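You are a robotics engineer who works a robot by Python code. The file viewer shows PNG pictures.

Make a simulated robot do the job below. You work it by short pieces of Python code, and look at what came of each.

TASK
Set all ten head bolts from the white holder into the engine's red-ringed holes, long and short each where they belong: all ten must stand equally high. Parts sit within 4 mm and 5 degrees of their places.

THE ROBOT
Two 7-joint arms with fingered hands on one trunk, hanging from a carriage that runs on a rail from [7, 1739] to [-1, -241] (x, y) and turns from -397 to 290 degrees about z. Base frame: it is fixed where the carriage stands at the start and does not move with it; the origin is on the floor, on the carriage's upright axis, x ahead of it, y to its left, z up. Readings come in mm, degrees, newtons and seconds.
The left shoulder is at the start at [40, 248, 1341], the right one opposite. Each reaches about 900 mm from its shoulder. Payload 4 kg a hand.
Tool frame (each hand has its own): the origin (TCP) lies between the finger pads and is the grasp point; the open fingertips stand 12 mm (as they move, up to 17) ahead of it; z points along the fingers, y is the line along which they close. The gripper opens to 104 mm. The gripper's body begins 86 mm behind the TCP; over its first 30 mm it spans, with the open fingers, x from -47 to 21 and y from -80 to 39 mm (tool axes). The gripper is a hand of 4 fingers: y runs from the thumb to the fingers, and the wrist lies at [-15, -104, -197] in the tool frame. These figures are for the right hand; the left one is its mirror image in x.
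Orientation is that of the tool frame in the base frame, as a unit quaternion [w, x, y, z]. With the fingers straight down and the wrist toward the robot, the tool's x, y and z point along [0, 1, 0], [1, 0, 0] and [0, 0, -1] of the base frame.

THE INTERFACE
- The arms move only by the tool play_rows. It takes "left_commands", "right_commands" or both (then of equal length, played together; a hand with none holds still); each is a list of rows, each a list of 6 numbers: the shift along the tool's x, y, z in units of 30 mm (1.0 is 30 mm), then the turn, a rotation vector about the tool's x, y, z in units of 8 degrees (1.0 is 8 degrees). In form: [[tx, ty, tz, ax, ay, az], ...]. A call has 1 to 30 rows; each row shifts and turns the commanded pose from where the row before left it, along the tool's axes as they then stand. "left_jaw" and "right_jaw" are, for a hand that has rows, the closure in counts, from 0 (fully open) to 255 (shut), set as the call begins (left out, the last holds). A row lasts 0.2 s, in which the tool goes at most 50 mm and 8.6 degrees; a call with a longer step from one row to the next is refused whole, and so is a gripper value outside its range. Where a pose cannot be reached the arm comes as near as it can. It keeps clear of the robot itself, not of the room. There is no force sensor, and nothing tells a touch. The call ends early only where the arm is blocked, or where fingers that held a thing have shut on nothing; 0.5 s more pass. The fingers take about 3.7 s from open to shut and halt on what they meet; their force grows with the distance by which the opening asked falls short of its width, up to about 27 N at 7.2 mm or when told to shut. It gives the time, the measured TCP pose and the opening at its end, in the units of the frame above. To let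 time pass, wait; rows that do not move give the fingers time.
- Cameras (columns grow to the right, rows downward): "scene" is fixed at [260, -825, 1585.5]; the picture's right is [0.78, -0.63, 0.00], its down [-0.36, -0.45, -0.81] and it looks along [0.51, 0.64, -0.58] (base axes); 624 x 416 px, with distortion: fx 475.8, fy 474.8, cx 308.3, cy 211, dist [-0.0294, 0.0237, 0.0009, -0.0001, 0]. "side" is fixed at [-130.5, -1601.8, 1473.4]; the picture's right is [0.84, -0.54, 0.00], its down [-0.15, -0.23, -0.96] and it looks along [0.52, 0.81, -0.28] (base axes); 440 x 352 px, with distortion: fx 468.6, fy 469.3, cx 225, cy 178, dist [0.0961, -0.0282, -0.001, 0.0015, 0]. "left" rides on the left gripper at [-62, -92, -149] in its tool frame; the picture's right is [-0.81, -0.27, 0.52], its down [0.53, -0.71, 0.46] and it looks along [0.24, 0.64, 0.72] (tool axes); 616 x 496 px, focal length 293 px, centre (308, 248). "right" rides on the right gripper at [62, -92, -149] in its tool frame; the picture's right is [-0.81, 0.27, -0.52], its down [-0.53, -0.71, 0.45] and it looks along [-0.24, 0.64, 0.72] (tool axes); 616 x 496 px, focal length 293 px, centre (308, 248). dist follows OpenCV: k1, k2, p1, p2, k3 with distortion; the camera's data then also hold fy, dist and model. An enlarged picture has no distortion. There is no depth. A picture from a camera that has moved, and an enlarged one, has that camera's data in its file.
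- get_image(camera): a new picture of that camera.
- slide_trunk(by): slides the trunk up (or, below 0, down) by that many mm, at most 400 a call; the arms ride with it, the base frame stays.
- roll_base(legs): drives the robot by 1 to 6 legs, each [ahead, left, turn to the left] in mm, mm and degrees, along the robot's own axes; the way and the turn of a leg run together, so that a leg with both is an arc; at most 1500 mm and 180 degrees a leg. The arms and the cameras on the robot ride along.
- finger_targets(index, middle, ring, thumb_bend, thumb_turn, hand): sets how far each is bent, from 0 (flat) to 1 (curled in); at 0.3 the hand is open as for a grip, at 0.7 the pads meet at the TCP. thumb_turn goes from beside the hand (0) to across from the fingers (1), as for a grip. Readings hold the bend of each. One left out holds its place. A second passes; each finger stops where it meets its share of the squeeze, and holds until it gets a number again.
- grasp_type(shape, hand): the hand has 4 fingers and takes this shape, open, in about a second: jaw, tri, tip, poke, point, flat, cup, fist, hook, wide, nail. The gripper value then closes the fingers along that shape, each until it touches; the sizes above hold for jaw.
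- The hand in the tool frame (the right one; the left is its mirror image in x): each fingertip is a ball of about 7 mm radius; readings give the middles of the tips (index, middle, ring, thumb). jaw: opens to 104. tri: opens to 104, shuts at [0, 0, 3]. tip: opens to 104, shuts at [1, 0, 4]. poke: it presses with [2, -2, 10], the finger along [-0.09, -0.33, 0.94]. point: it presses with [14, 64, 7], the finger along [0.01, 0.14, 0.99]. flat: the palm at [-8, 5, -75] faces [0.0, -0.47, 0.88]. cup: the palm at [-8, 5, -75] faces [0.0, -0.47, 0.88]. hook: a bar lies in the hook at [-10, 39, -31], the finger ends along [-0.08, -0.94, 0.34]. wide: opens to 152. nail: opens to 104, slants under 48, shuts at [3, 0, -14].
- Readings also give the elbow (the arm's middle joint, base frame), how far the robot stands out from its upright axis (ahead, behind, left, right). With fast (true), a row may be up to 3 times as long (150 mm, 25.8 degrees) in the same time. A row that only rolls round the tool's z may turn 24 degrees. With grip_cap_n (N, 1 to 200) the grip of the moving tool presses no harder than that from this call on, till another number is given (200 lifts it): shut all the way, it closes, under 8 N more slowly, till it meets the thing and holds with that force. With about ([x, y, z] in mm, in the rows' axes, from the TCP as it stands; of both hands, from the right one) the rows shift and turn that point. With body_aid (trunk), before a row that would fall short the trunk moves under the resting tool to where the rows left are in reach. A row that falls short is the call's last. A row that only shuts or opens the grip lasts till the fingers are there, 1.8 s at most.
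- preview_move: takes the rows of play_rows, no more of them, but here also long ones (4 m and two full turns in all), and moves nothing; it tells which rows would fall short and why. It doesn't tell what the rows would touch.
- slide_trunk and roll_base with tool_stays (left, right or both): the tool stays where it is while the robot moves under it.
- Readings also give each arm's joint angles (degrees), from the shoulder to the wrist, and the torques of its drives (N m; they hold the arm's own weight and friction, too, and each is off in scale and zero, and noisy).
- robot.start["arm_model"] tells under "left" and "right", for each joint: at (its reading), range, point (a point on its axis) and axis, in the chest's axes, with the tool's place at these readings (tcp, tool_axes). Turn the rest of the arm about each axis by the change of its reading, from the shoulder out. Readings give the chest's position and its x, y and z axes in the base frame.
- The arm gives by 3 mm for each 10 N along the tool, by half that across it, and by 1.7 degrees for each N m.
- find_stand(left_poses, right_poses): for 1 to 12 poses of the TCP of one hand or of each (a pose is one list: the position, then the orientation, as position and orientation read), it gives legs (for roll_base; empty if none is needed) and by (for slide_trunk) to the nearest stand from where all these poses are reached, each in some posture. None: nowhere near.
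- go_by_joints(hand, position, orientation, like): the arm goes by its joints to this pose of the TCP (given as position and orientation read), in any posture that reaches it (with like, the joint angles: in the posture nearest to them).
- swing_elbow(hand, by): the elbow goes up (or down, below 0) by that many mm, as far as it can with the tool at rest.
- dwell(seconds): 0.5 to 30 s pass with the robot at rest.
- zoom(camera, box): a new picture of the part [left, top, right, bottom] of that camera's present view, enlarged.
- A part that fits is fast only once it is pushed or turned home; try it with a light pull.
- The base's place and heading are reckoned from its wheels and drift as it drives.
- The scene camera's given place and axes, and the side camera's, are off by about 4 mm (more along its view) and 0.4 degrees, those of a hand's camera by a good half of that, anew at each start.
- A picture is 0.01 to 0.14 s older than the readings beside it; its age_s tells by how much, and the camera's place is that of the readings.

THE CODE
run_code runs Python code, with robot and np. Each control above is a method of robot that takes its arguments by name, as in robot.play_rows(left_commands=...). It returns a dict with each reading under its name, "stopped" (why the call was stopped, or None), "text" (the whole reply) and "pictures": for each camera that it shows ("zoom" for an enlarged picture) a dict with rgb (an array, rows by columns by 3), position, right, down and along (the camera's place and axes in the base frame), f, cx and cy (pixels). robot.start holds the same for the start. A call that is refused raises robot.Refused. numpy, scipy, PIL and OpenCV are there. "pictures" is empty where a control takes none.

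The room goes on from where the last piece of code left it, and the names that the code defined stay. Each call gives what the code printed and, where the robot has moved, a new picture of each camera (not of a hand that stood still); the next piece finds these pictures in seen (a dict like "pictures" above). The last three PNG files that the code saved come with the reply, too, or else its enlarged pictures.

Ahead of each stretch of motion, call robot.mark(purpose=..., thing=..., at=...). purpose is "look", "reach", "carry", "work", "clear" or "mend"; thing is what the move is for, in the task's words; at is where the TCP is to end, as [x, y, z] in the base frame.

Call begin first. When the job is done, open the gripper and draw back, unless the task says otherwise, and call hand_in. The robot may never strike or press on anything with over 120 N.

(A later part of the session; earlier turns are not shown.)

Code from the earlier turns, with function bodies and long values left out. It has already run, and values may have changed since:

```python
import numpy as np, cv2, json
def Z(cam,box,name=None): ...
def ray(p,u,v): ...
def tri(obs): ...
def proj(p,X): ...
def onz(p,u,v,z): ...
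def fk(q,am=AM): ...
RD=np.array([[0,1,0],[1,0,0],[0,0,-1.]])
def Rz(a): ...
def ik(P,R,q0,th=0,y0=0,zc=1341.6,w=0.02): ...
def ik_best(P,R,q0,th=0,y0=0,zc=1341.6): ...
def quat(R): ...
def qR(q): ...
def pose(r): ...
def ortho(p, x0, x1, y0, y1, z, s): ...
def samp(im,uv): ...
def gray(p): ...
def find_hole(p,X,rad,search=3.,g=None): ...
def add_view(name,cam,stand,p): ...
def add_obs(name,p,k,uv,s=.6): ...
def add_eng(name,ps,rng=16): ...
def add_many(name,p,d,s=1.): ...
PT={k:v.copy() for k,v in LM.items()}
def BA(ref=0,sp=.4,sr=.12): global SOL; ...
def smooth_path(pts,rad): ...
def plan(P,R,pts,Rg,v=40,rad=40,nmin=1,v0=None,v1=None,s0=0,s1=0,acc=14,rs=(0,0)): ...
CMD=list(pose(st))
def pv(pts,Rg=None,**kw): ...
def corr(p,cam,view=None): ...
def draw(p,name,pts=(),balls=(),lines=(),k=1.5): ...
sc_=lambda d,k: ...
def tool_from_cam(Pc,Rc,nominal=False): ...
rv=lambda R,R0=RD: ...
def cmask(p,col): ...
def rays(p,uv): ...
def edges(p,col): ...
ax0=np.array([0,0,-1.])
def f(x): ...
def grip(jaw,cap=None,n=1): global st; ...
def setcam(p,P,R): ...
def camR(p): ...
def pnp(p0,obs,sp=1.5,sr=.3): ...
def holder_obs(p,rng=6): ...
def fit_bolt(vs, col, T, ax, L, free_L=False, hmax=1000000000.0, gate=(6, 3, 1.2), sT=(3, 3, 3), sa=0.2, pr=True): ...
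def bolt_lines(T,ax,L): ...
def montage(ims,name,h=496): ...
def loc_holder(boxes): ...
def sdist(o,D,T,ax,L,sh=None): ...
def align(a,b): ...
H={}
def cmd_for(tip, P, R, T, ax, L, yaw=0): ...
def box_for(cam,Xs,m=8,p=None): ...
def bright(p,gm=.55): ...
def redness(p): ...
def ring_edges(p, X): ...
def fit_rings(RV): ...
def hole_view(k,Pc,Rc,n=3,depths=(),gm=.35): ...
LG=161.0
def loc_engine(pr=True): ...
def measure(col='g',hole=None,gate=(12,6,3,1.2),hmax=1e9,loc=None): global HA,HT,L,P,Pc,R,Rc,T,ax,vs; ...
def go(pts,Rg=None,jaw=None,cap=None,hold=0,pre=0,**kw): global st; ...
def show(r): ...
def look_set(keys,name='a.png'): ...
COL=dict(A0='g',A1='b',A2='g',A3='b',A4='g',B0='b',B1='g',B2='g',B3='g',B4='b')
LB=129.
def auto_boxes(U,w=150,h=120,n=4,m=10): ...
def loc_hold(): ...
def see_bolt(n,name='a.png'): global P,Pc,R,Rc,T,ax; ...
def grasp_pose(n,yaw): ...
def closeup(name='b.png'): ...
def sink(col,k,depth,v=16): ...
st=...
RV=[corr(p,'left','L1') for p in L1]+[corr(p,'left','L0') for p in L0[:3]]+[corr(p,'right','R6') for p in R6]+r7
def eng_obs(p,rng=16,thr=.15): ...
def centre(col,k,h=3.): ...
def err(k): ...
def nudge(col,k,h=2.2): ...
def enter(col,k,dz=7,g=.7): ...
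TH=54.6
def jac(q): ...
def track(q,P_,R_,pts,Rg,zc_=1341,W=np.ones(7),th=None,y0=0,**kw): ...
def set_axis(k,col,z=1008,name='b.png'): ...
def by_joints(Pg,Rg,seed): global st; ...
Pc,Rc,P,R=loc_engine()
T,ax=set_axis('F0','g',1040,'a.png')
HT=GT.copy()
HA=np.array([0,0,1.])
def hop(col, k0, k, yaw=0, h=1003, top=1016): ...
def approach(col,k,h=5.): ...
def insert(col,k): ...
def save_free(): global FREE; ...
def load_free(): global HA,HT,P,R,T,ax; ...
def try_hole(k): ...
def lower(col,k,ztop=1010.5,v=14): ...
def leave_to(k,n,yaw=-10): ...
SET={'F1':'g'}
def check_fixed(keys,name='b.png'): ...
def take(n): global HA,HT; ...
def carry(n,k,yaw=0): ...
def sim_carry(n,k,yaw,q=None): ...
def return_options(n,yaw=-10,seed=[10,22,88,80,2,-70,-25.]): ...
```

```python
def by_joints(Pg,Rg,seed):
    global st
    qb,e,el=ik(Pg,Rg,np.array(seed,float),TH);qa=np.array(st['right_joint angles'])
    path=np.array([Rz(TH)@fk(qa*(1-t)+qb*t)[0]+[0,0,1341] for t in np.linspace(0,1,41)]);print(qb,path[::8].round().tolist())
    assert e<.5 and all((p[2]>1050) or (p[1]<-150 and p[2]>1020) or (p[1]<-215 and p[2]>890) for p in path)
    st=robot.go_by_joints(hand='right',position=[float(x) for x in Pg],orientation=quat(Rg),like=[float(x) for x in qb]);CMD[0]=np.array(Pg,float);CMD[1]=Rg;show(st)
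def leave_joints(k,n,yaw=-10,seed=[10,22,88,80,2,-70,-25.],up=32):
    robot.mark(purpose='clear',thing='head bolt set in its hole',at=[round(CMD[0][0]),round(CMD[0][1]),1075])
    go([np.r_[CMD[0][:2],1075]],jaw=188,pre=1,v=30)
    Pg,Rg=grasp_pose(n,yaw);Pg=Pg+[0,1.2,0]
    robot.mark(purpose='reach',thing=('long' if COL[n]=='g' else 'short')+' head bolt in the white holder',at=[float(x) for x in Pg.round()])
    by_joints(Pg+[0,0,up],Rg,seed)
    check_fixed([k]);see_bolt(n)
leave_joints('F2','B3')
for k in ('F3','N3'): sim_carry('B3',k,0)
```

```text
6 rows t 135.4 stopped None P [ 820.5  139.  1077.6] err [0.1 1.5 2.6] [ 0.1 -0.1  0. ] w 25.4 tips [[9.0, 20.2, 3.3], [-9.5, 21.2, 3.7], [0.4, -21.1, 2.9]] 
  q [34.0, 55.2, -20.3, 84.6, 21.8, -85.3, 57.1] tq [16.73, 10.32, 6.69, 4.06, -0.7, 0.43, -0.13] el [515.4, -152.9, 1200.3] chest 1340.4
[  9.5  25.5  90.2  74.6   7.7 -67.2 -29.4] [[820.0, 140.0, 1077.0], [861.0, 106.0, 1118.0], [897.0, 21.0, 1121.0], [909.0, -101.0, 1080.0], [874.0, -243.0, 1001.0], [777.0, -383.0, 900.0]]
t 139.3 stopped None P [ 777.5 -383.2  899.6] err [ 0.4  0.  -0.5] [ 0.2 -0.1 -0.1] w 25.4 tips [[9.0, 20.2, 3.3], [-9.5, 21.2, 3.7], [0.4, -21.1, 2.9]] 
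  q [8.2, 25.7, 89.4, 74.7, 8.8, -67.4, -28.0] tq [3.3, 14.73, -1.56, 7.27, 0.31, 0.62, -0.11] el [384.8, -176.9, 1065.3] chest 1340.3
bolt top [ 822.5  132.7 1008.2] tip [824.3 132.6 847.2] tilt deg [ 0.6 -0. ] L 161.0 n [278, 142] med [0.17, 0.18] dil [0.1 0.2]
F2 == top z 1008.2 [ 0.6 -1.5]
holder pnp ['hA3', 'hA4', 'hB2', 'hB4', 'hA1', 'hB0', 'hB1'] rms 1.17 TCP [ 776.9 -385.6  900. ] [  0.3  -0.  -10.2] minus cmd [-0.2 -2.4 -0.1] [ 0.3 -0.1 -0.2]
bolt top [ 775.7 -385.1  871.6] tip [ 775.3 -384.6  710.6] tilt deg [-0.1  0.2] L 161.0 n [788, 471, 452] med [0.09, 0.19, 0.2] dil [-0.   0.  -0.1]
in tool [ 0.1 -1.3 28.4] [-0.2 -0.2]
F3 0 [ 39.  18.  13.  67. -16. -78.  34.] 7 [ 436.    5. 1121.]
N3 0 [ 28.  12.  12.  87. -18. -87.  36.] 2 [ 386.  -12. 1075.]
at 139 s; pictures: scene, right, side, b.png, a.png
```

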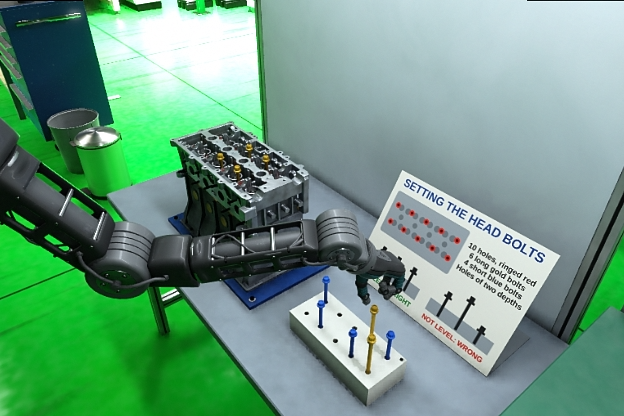

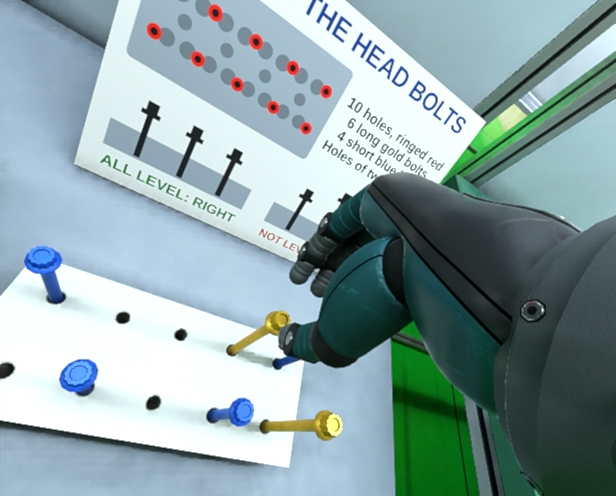

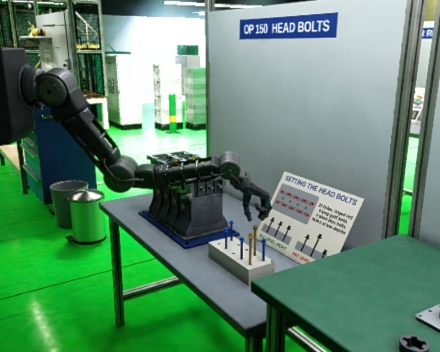

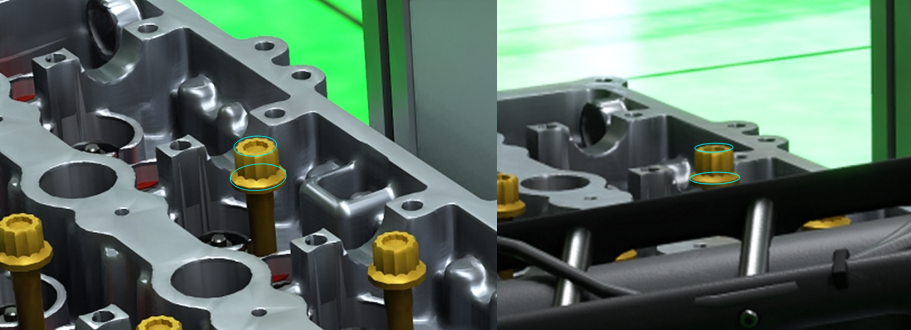

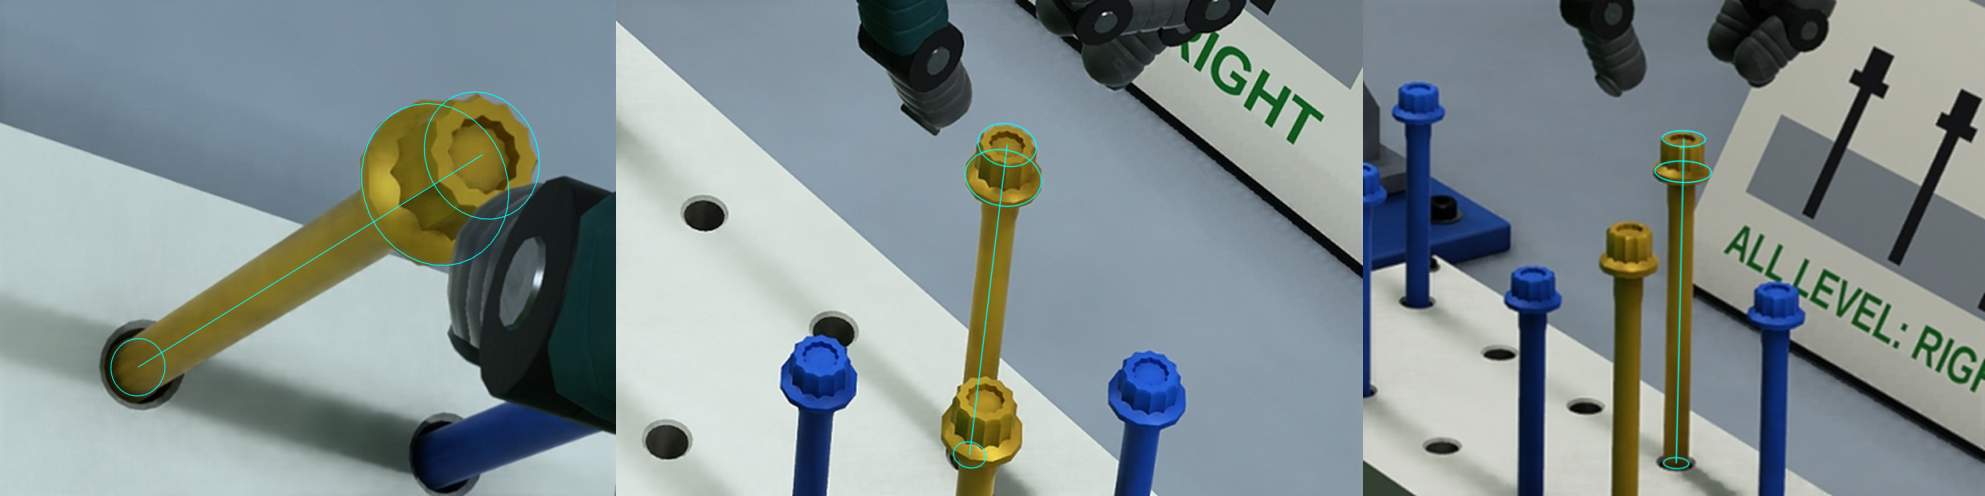

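```python
def carry(n,k,yaw=0,tilt=(1.8,-3.2)):
    col=COL[n];L_=LG if col=='g' else LB
    robot.mark(purpose='carry',thing=('long' if col=='g' else 'short')+' head bolt to a red-ringed hole',at=[round(H[k][0]),round(H[k][1]),1008])
    a_=np.r_[np.radians(tilt),1];a_/=np.linalg.norm(a_)
    Rg=Rz(yaw)@RD;Rg=align(Rg@a_,ax0)@Rg;Pg=np.r_[H[k][:2],1002]-Rg@(HT+a_*L_)+[-.5,1.6,0]
    c=CMD[0]+np.r_[(PT['h'+n]-T)[:2]*.5,0];zt=1032+L_;m=c+(Pg-c)*(-165-c[1])/(Pg[1]-c[1])
    go([c+[0,0,25],np.r_[c[:2],925+L_],np.r_[m[:2],zt],np.r_[Pg[:2],zt],Pg],Rg,v=42,v0=18,s0=50,rad=[10,45,70,28],acc=9,rs=(180,20),hold=1)
    HA[:]=a_;measure(col,k)
    return np.linalg.norm(err(k)[:2])<14 and HT[2]<1.5
if take('B3'): print(carry('B3','N3',-5))
```

```text
4 rows t 140.3 stopped None P [ 777.1 -383.4  870.5] err [ 0.3 -0.5  0.6] [ 0.2 -0.1  0. ] w 25.4 tips [[9.0, 20.2, 3.3], [-9.5, 21.2, 3.7], [0.4, -21.1, 2.9]] 
  q [7.8, 25.3, 89.6, 70.4, 9.6, -62.8, -29.0] tq [2.12, 14.3, -1.08, 7.54, 0.47, 0.76, -0.16] el [383.7, -177.8, 1062.3] chest 1340.3
t 141.9 stopped None P [ 778.  -382.   871.1] err [1.2 0.9 1.2] [ 0.1 -0.2  0. ] w 3.5 tips [[8.9, 7.9, 3.5], [-8.6, 10.0, 5.5], [-0.2, -12.3, 4.0]] 
  q [7.8, 25.4, 89.6, 70.3, 9.6, -62.7, -29.0] tq [2.5, 13.79, -1.19, 7.17, 0.39, 0.56, -0.14] el [381.1, -179.2, 1064.5] chest 1340.3
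holder pnp ['hB2', 'hB0', 'hB1', 'hA3', 'hA4', 'hB3', 'hB4', 'hA1', 'hB1'] rms 1.15 TCP [ 777.6 -385.4  870.2] [  0.3  -0.2 -10.1] minus cmd [ 0.8 -2.6  0.3] [ 0.3 -0.2 -0.1]
bolt top [ 777.3 -384.6  872. ] tip [ 775.2 -384.2  711. ] tilt deg [-0.7  0.1] L 161.0 n [703, 423, 419] med [0.07, 0.23, 0.2] dil [ 0.  0. -0.]
in tool [ 0.7 -0.5 -1.8] [-0.3 -0.9]
27 rows t 147.5 stopped None P [ 739.7  215.  1161.3] err [-0.8 -0.3 -0. ] [-0.1 -0.   0.1] w 4.0 tips [[7.9, 7.4, 3.9], [-8.6, 10.0, 5.5], [-0.4, -10.9, 2.7]] 
  q [41.9, 13.5, 8.2, 91.6, -25.0, -104.4, 31.7] tq [21.69, 3.85, 0.24, 6.35, -0.4, 0.95, -0.12] el [427.1, 31.5, 1129.1] chest 1340.3
engine pnp 47 31 rms 0.32 TCP [ 740.1  213.5 1162.2] [-2.  -3.2 -4.8] minus cmd [-0.4 -1.8  0.9] [-0.  -0.1  0.2]
bolt top [ 741.3  212.7 1161.8] tip [ 736.   219.9 1001.1] tilt deg [-1.9  2.6] L 161.0 n [1171, 613, 484] med [0.17, 0.32, 0.47] dil [ 0.2 -0.4 -0.3]
in tool [-0.7  1.3  0.4] [ 4.2 -5.4] ball depth [3.5, 3.6, 3.4]
tip-hole [-4.5  5.3 36.9] axis at ring [-5.7  7. ]
True
at 147 s; pictures: scene, right, side, b.png, a.png
```

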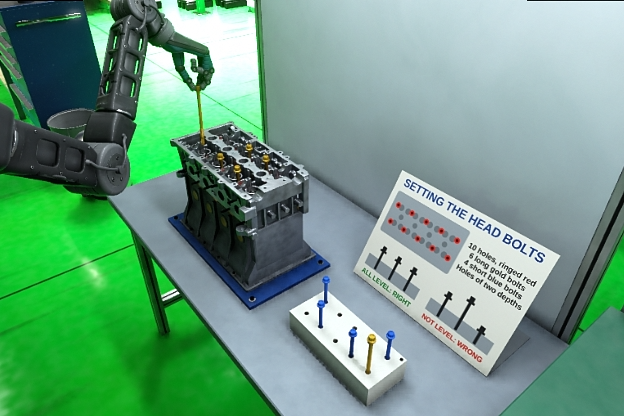

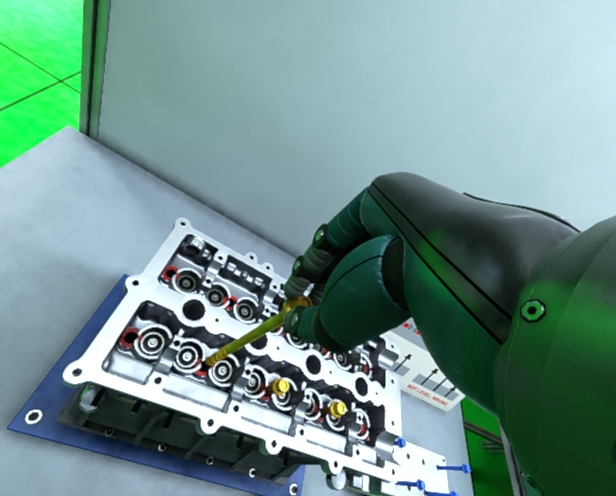

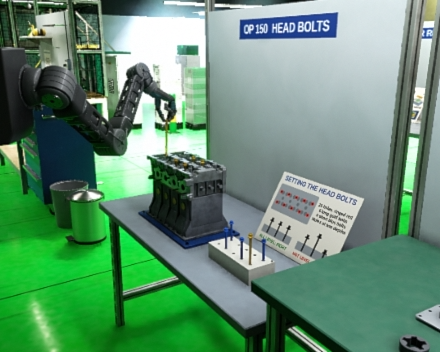

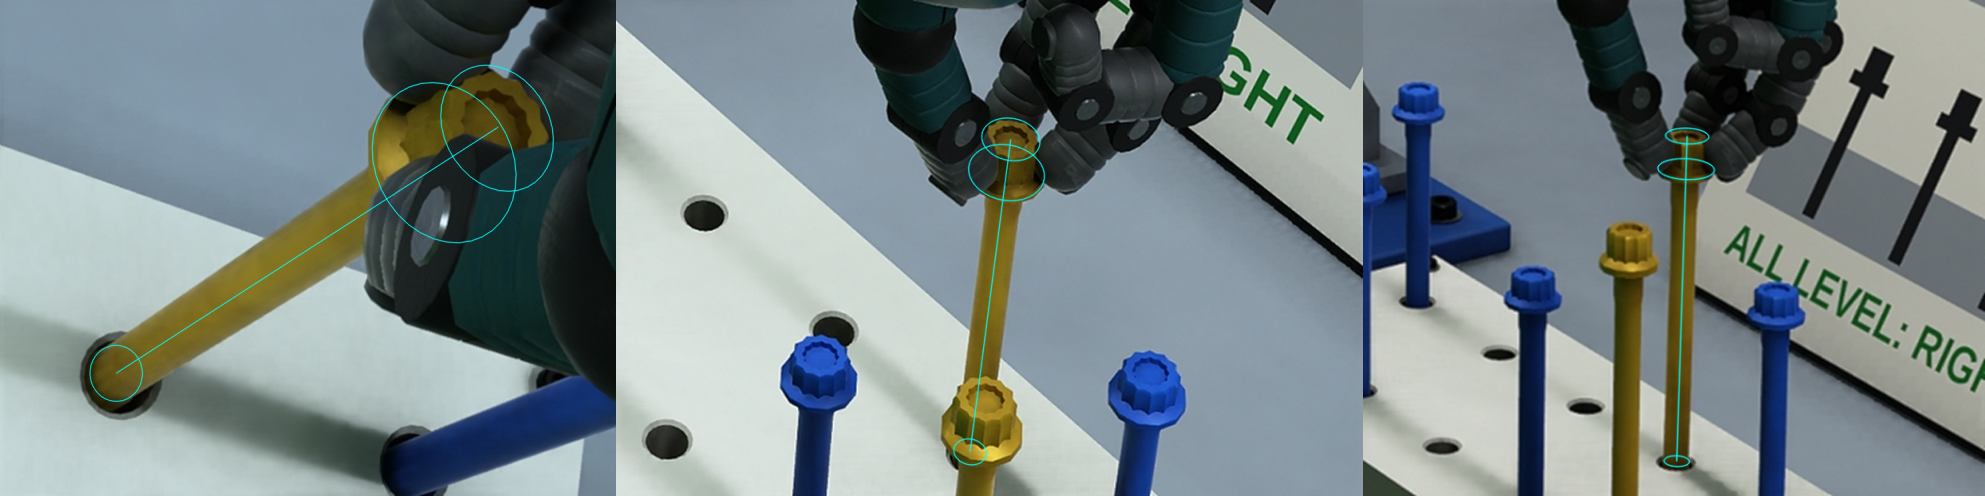

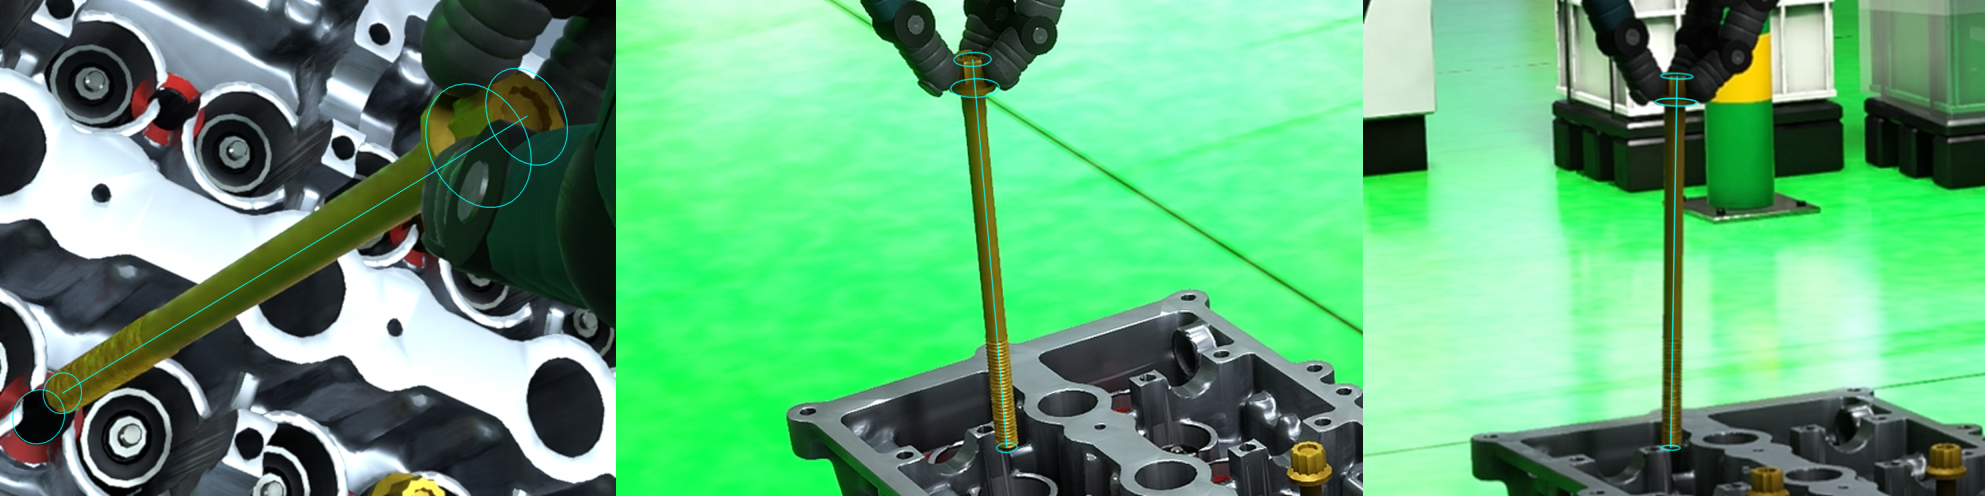

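```python
def cmask(p,col):
    a=cv2.GaussianBlur(np.asarray(p['rgb']).astype(np.float32),(0,0),.7);r_,g_,b_=a[...,0],a[...,1],a[...,2]
    if col=='g': m=(r_>1.6*b_+6)&(g_>1.35*b_+5)&(r_>(.5 if a.shape[0]==496 else .68)*g_)&(g_>.55*r_)
    else: m=(b_>1.9*r_+8)&(b_>1.25*g_+5)
    return cv2.morphologyEx(m.astype(np.uint8),cv2.MORPH_OPEN,np.ones((3,3),np.uint8))
RV+=[setcam(Z('right',b),Pc,Rc) for b in ([110,310,225,402],[150,250,260,338])]
fit_rings(RV)
measure('g','N3')
try_hole('N3')
```

```text
[964.13, 5.97, 9.83, 780.93, 134.44, 81.97, 79.87, -0.36] [('N0', array([739., -25.]), 94), ('F0', array([820.9, -25.5]), 28), ('N1', array([739.4,  54.8]), 378), ('F1', array([821.4,  54.3]), 178), ('N2', array([739.9, 134.7]), 146), ('F2', array([821.9, 134.2]), 114), ('N3', array([740.5, 214.5]), 84), ('F3', array([822.4, 214.1]), 38), ('N4', array([741. , 294.4]), 128), ('F4', array([822.9, 293.9]), 40)]
engine pnp 47 31 rms 0.32 TCP [ 740.1  213.5 1162.2] [-2.  -3.2 -4.8] minus cmd [-0.4 -1.8  0.9] [-0.  -0.1  0.2]
bolt top [ 741.4  212.7 1161.7] tip [ 735.9  219.8 1000.9] tilt deg [-1.9  2.5] L 161.0 n [910, 606, 489] med [0.12, 0.27, 0.32] dil [ 0.2 -0.4 -0.5]
in tool [-0.7  1.3  0.6] [ 4.2 -5.4] ball depth [3.3, 3.5, 3.3]
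tip-hole [-4.5  5.3 36.8] axis at ring [-5.7  7. ]
6 rows t 148.7 stopped None P [ 740.2  217.  1130.2] err [0.7 0.  0.5] [ 0.1 -0.1  0.3] w 4.7 tips [[8.8, 8.0, 3.9], [-8.6, 10.0, 5.5], [-0.4, -10.9, 2.7]] 
  q [38.3, 13.2, 6.8, 91.0, -26.7, -100.9, 33.7] tq [21.53, 4.28, 0.46, 6.36, -0.5, 0.9, -0.09] el [418.6, 21.1, 1109.4] chest 1340.3
engine pnp 40 31 rms 0.28 TCP [ 740.7  215.  1131.4] [-4.3 -5.2 -4.8] minus cmd [ 1.2 -2.   1.7] [ 0.1 -0.1  0.2]
bolt top [ 741.8  214.3 1131.3] tip [738.3 213.8 970.4] tilt deg [-1.2 -0.1] L 161.0 n [926, 628, 489] med [0.13, 0.38, 0.33] dil [ 0.3 -0.2 -0.5]
in tool [-0.6  1.2  0.2] [ 3.8 -6.6] ball depth [3.5, 3.7, 3.9]
tip-hole [-2.1 -0.6  6.2] axis at ring [-2.3 -0.7]
4 rows t 149.9 stopped None P [ 741.9  217.3 1125.5] err [ 0.4 -0.2 -0.4] [ 0.1 -0.1  0.3] w 4.8 tips [[8.8, 8.0, 3.9], [-9.3, 9.2, 5.7], [-0.4, -10.9, 2.7]] 
  q [38.1, 13.2, 6.9, 90.7, -26.6, -100.3, 33.9] tq [21.1, 3.89, 0.27, 6.27, -0.69, 0.9, -0.1] el [413.2, 23.0, 1110.5] chest 1340.3
engine pnp 40 31 rms 0.31 TCP [ 742.5  215.  1127.2] [-4.2 -5.2 -4.7] minus cmd [ 1.  -2.5  1.3] [ 0.1 -0.1  0.2]
bolt top [ 743.2  214.7 1128.1] tip [739.6 214.5 967.1] tilt deg [-1.3 -0.1] L 161.0 n [935, 615, 466] med [0.14, 0.34, 0.31] dil [ 0.2 -0.  -0.2]
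in tool [-0.3  0.8 -0.8] [ 3.8 -6.7] ball depth [4.4, 4.8, 4.8]
tip-hole [-0.9  0.   3. ] axis at ring [-1.  0.]
4 rows t 151.1 stopped None P [ 739.5  217.3 1115.7] err [-2.6 -0.1 -0.3] [-0.  -0.   0.1] w 4.8 tips [[8.8, 8.0, 3.9], [-9.3, 9.2, 5.7], [-0.4, -10.9, 2.7]] 
  q [36.9, 13.0, 7.0, 90.7, -26.7, -99.4, 34.6] tq [21.2, 3.79, 0.27, 6.67, -0.62, 0.84, -0.15] el [410.8, 22.8, 1110.0] chest 1340.3
engine pnp 39 31 rms 0.31 TCP [ 741.5  214.8 1116.2] [-4.3 -5.2 -4.8] minus cmd [-0.5 -2.6  0.3] [ 0.1 -0.   0.2]
bolt top [ 741.9  214.8 1117.4] tip [739.  214.1 956.5] tilt deg [-1.  -0.3] L 161.0 n [859, 592, 454] med [0.13, 0.23, 0.32] dil [ 0.2  0.2 -0.3]
in tool [-0.1  0.5 -1.2] [ 3.7 -6.4] ball depth [4.8, 5.3, 5.1]
tip-hole [-1.4 -0.4 -7.7] axis at ring [-1.3 -0.3]
== depth 7.7
6 rows t 152.7 stopped None P [ 738.   215.8 1032.5] err [-2.7 -1.3 -0.6] [ 0.3 -0.1  0.2] w 4.3 tips [[8.8, 8.0, 3.9], [-9.3, 9.2, 5.7], [-0.4, -10.9, 2.7]] 
  q [28.7, 11.3, 7.9, 88.7, -27.1, -89.8, 40.2] tq [19.98, 4.15, 0.21, 7.39, -0.78, 0.79, -0.13] el [384.6, -6.0, 1076.5] chest 1340.3
engine pnp 23 20 rms 0.48 TCP [ 740.2  213.3 1034.1] [-3.8 -6.1 -4.8] minus cmd [-0.5 -3.8  0.9] [0.2 0.  0.3]
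bolt top [ 740.4  213.3 1034.8] tip [742.6 215.5 873.9] tilt deg [0.8 0.8] L 161.0 n [729, 445, 322] med [0.25, 0.11, 0.18] dil [0.1 0.2 0. ]
in tool [-0.   0.4 -0.7] [ 4.4 -5.6] ball depth [4.5, 4.8, 4.5]
tip-hole [  2.1   1.  -90.3] axis at ring [ 0.9 -0.2]
== depth 90.3 of 90.5 asked
===== N3 deep {'F0': 'shallow', 'F1': 'deep', 'N0': 'shallow', 'N1': 'deep', 'N2': 'deep', 'F2': 'deep', 'N3': 'deep'}
at 153 s; pictures: scene, right, side, a.png
```

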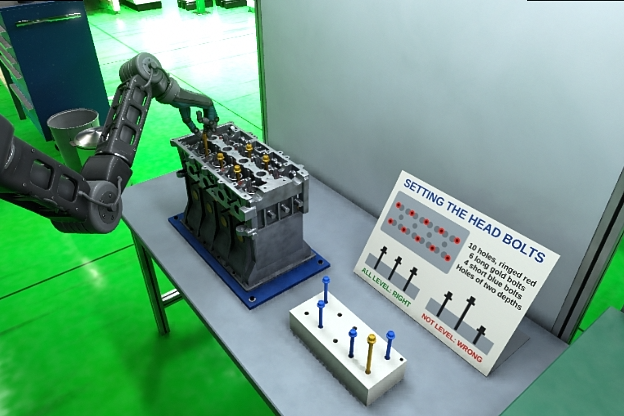

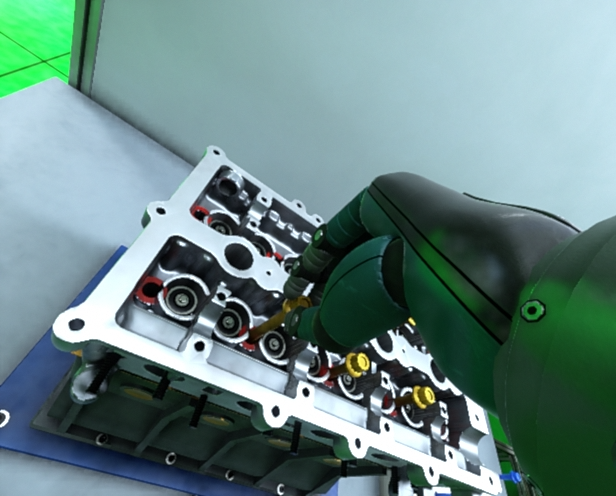

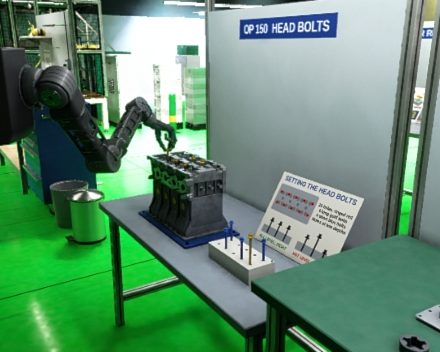

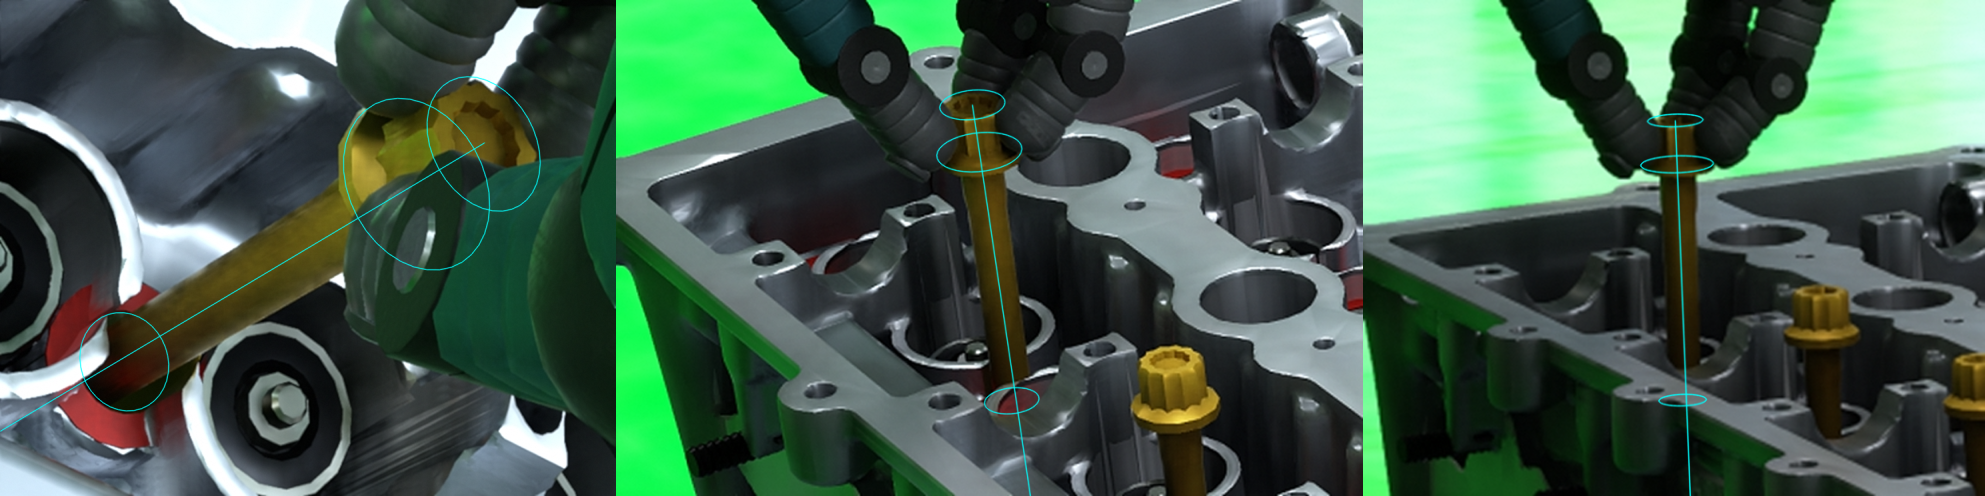

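```python
lower('g','N3',1011);SET['N3']='g'
leave_to('N3','A4')
for k in ('F3','F4'): sim_carry('A4',k,0)
```

```text
3 rows t 153.6 stopped None P [ 738.9  217.8 1010.1] err [-1.8 -0.2  0.8] [ 0.3 -0.1  0.2] w 4.3 tips [[8.8, 8.0, 3.9], [-9.3, 9.2, 5.7], [-0.4, -10.9, 2.7]] 
  q [27.4, 10.8, 7.8, 86.6, -27.4, -86.9, 42.0] tq [20.34, 4.03, 0.18, 7.46, -0.77, 0.77, -0.13] el [379.7, -6.4, 1073.8] chest 1340.3
t 154.8 stopped None P [ 740.4  218.  1009.6] err [-0.3 -0.   0.3] [ 0.3 -0.1  0.2] w 29.5 tips [[9.5, 20.3, 3.7], [-9.0, 21.1, 4.1], [-0.2, -21.9, 1.7]] 
  q [27.4, 10.9, 7.9, 86.7, -27.4, -86.9, 42.0] tq [19.16, 4.2, 0.26, 6.88, -0.67, 0.67, -0.12] el [379.7, -6.4, 1073.8] chest 1340.3
22 rows t 159.4 stopped None P [ 720.4 -432.5  891.9] err [ 0.2  0.2 -1. ] [-0.2  0.   0.2] w 30.0 tips [[9.5, 20.3, 3.7], [-9.0, 21.1, 4.1], [-0.2, -21.9, 1.7]] 
  q [-13.8, 22.3, 85.8, 78.7, 28.0, -64.7, -20.8] tq [-2.56, 13.19, 1.8, 7.35, 0.25, 0.81, -0.14] el [310.2, -252.9, 1058.8] chest 1340.3
bolt top [ 742.2  214.8 1007.8] tip [743.2 214.8 846.8] tilt deg [0.4 0. ] L 161.0 n [280, 222] med [0.17, 0.25] dil [0.2 0.1]
N3 == top z 1007.8 [1.7 0.3]
holder pnp ['hA3', 'hB1', 'hB2', 'hB3', 'hA1', 'hB0', 'hB1', 'hA3', 'hA4', 'hB2', 'hB3', 'hB4'] rms 1.27 TCP [ 718.7 -434.8  892.7] [-0.1 -0.2 -9.9] minus cmd [-1.5 -2.2 -0.2] [-0.1 -0.2  0.1]
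bolt top [ 719.2 -434.9  871.5] tip [ 719.2 -434.8  710.5] tilt deg [0. 0.] L 161.0 n [812, 546, 451] med [0.12, 0.09, 0.13] dil [-0.   0.1 -0.1]
in tool [ 0.1  0.4 21.2] [ 0.1 -0.2]
F3 0 [ 39.  36. -14.  67.   9. -79.  52.] 8 [ 488.  -64. 1154.]
F4 0 [ 53.  27. -22.  48.   4. -74.  53.] 8 [ 484.   16. 1189.]
at 159 s; pictures: scene, right, side, b.png, a.png
```

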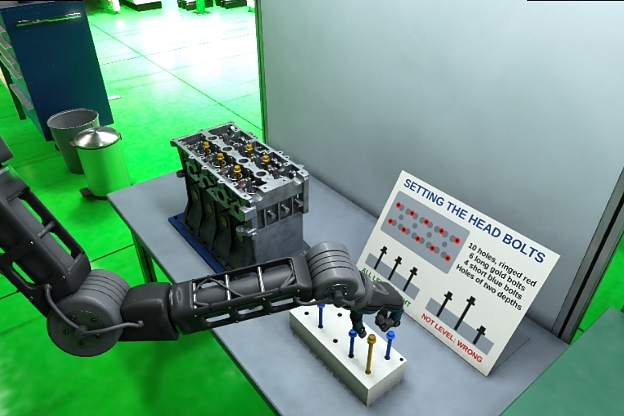

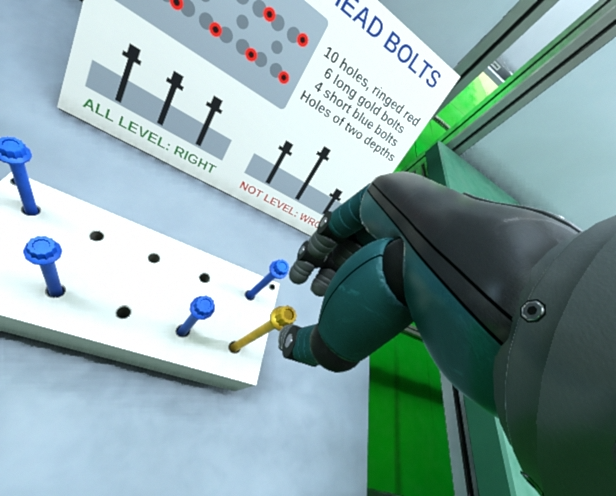

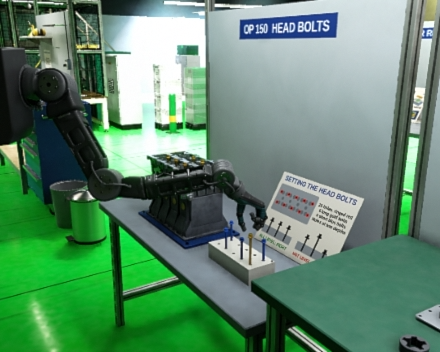

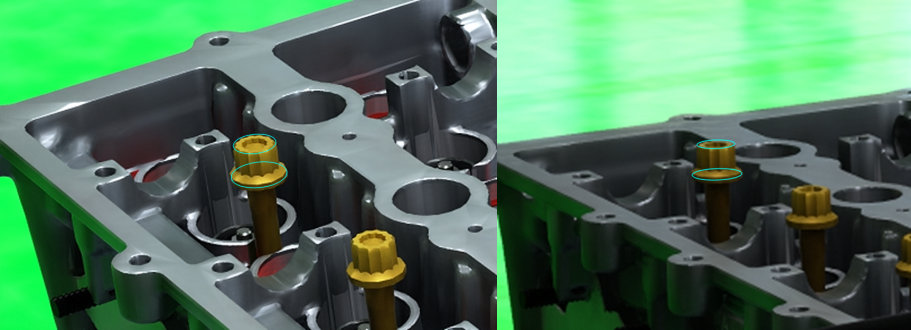

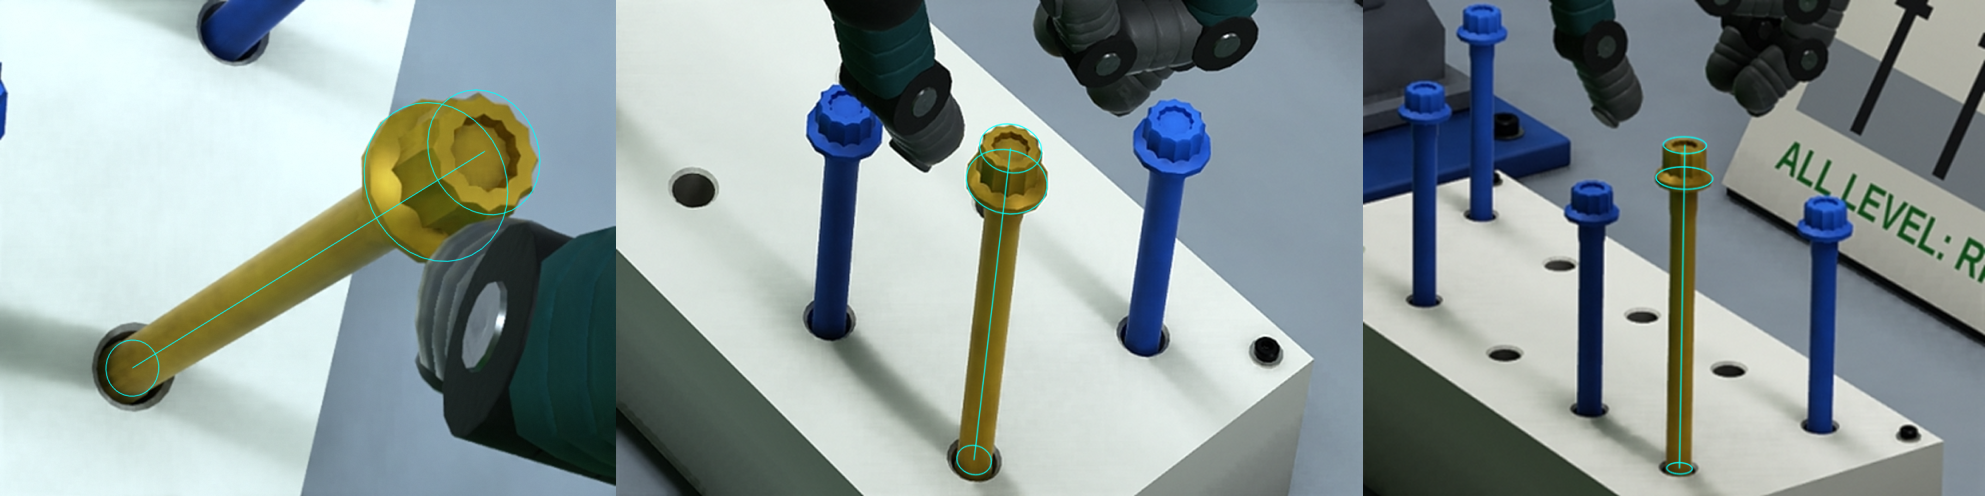

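```python
GT=np.array([0.,-1.,-2.2])
if take('A4') and carry('A4','F3',0,(3,-4.2)): try_hole('F3')
```

```text
3 rows t 160.4 stopped None P [ 721.2 -432.5  871. ] err [-0.5  0.4  1.5] [-0.2  0.1  0.3] w 30.0 tips [[9.5, 20.3, 3.7], [-9.0, 21.1, 4.1], [-0.2, -21.9, 1.7]] 
  q [-13.3, 22.1, 85.1, 75.6, 28.1, -61.6, -21.9] tq [-2.27, 13.18, 1.78, 7.07, 0.22, 0.85, -0.13] el [312.4, -247.3, 1060.5] chest 1340.3
t 162.7 stopped None P [ 721.7 -432.5  871.5] err [0.  0.4 2. ] [-0.3  0.   0.2] w 1.2 tips [[8.3, 2.9, 4.1], [-7.9, 10.7, 5.2], [0.6, -11.0, 3.0]] 
  q [-13.2, 22.0, 85.1, 75.8, 28.0, -61.5, -21.9] tq [-2.77, 12.14, 1.51, 6.53, 0.14, 0.41, -0.11] el [310.5, -249.6, 1058.0] chest 1340.3
holder pnp ['hA2', 'hA3', 'hA4', 'hB2', 'hB3', 'hA1', 'hB0', 'hB1', 'hB2', 'hB3'] rms 1.42 TCP [ 720.9 -433.8  872. ] [-0.3 -0.4 -9.8] minus cmd [-0.8 -0.9  2.4] [-0.3 -0.3  0.2]
bolt top [ 720.  -436.6  872.1] tip [ 718.2 -434.7  711.1] tilt deg [-0.7  0.7] L 161.0 n [610, 504, 433] med [0.08, 0.1, 0.15] dil [ 0.1  0.1 -0.1]
in tool [-2.9 -0.4 -0.1] [ 0.8 -1.2]
at 163 s; pictures: scene, right, side, b.png
```

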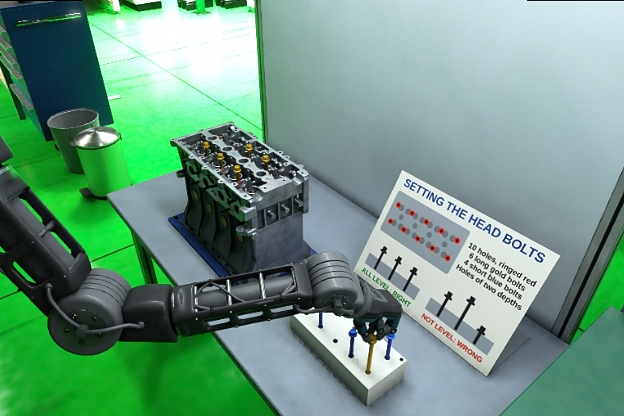

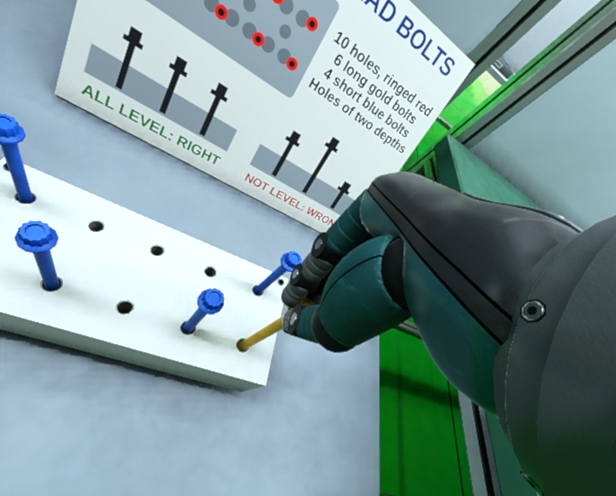

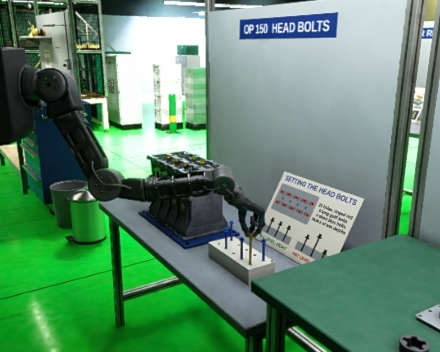

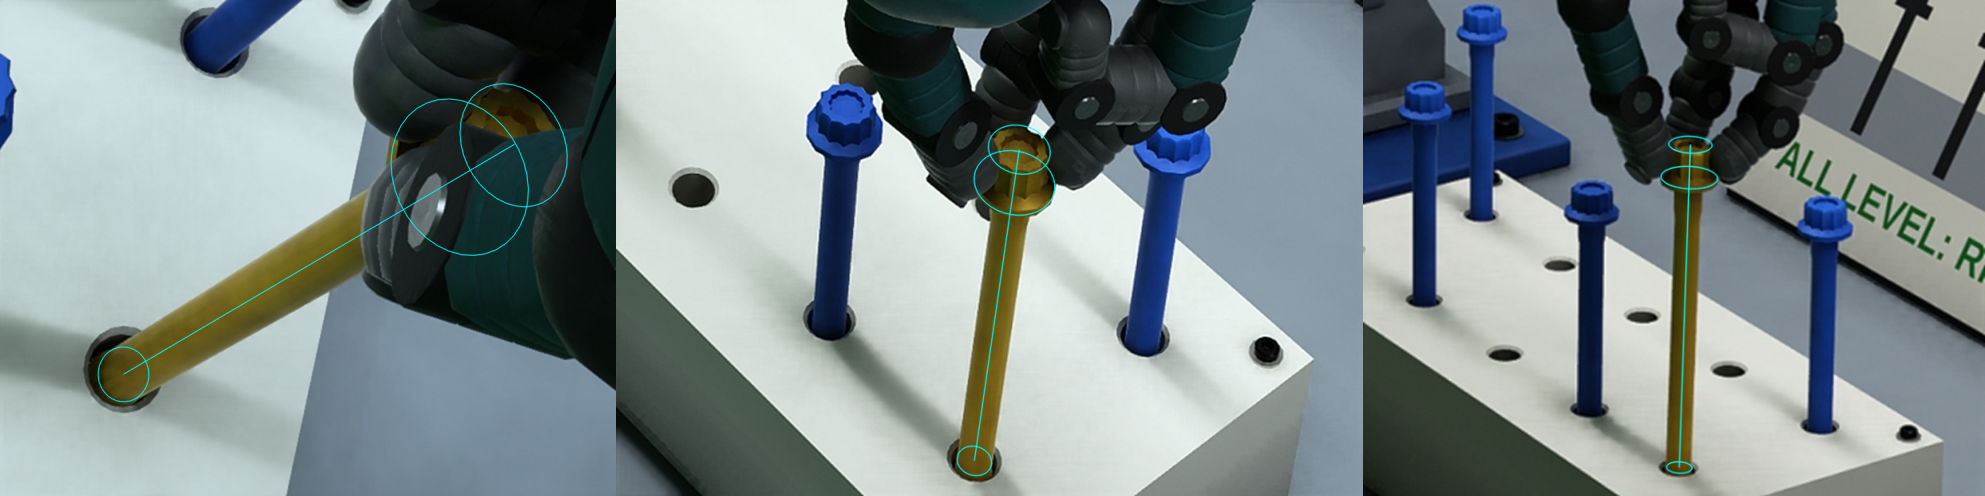

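```python
robot.mark(purpose='mend',thing='lopsided grip on the long head bolt',at=[720,-436,870])
GT=np.array([.5,-1.,-2.])
grip(205);see_bolt('A4','b.png')
def close_on(n):
    global HT,HA
    for i in range(2):
        e=R.T@(T-P)-GT
        if abs(e[0])<1.0 and abs(e[1])<1.8 and -1.3<e[2]<.9: break
        go([CMD[0]+R@e*.9],v=3,hold=1);see_bolt(n,'b.png')
    grip(255,6);see_bolt(n,'b.png');HT=R.T@(T-P);HA=R.T@ax
    return -4<HT[2]<-.7 and abs(HT[0])<1.6 and abs(HT[1]+.5)<2.2
ok=close_on('A4');print(ok)
```

```text
t 164.5 stopped None P [ 722.6 -431.1  871.4] err [0.9 1.8 1.9] [-0.3  0.   0.2] w 20.2 tips [[8.0, 17.1, 4.0], [-9.4, 18.4, 3.7], [0.0, -18.2, 3.3]] 
  q [-13.2, 22.2, 85.1, 75.6, 28.0, -61.5, -21.9] tq [-3.38, 13.84, 2.16, 6.79, 0.37, 0.63, -0.11] el [313.1, -250.7, 1062.0] chest 1340.3
holder pnp ['hA1', 'hA2', 'hB1', 'hB2', 'hA3', 'hA4', 'hB2', 'hB3', 'hB4', 'hB0'] rms 1.46 TCP [ 720.8 -433.8  870.6] [ 0.  -0.2 -9.9] minus cmd [-0.9 -0.9  1.1] [-0.  -0.2  0.1]
bolt top [ 717.9 -435.1  871.7] tip [ 718.1 -434.6  710.7] tilt deg [0.1 0.2] L 161.0 n [740, 539, 451] med [0.09, 0.1, 0.12] dil [ 0.   0.  -0.2]
in tool [-1.8 -2.7 -1.1] [ 0.1 -0.1]
2 rows t 165.0 stopped None P [ 720.1 -434.   870.2] err [0.3 0.6 1.5] [-0.3  0.   0.2] w 20.2 tips [[8.0, 17.1, 4.0], [-9.4, 18.4, 3.7], [0.0, -18.2, 3.3]] 
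  q [-13.4, 22.2, 85.3, 75.4, 28.2, -61.4, -22.2] tq [-3.28, 13.19, 2.14, 7.29, 0.43, 0.77, -0.18] el [310.4, -250.1, 1060.4] chest 1340.3
holder pnp ['hA1', 'hB1', 'hB2', 'hA3', 'hA4', 'hB2', 'hB3', 'hB4', 'hB0'] rms 1.40 TCP [ 720.4 -435.3  870.4] [-0.  -0.1 -9.9] minus cmd [ 0.6 -0.7  1.7] [-0.1 -0.1  0.1]
bolt top [ 717.9 -435.   871.7] tip [ 718.2 -434.6  710.7] tilt deg [0.1 0.1] L 161.0 n [759, 524, 451] med [0.09, 0.1, 0.12] dil [ 0.   0.  -0.2]
in tool [-0.1 -2.5 -1.3] [ 0.2 -0.1]
t 166.5 stopped None P [ 719.6 -434.5  870.7] err [-0.2  0.1  2. ] [-0.3  0.   0.2] w 2.7 tips [[9.0, 7.5, 3.9], [-8.8, 10.0, 3.9], [1.4, -12.1, 3.3]] 
  q [-13.5, 22.0, 85.4, 75.6, 28.3, -61.4, -22.2] tq [-3.34, 12.05, 1.81, 6.53, 0.23, 0.42, -0.14] el [311.1, -250.3, 1058.5] chest 1340.3
holder pnp ['hA1', 'hA2', 'hB1', 'hB2', 'hA3', 'hA4', 'hB2', 'hB3', 'hB4', 'hB0'] rms 1.44 TCP [ 719.2 -436.4  870.7] [-0.1 -0.4 -9.9] minus cmd [-0.6 -1.7  2. ] [-0.1 -0.3  0.1]
bolt top [ 718.7 -437.2  871.9] tip [ 718.6 -434.2  710.9] tilt deg [-0.1  1.1] L 161.0 n [731, 487, 422] med [0.1, 0.1, 0.14] dil [ 0.   0.1 -0.2]
in tool [-1.  -0.3 -1.2] [ 1.1 -0.6]
True
at 167 s; pictures: scene, side, b.png
```

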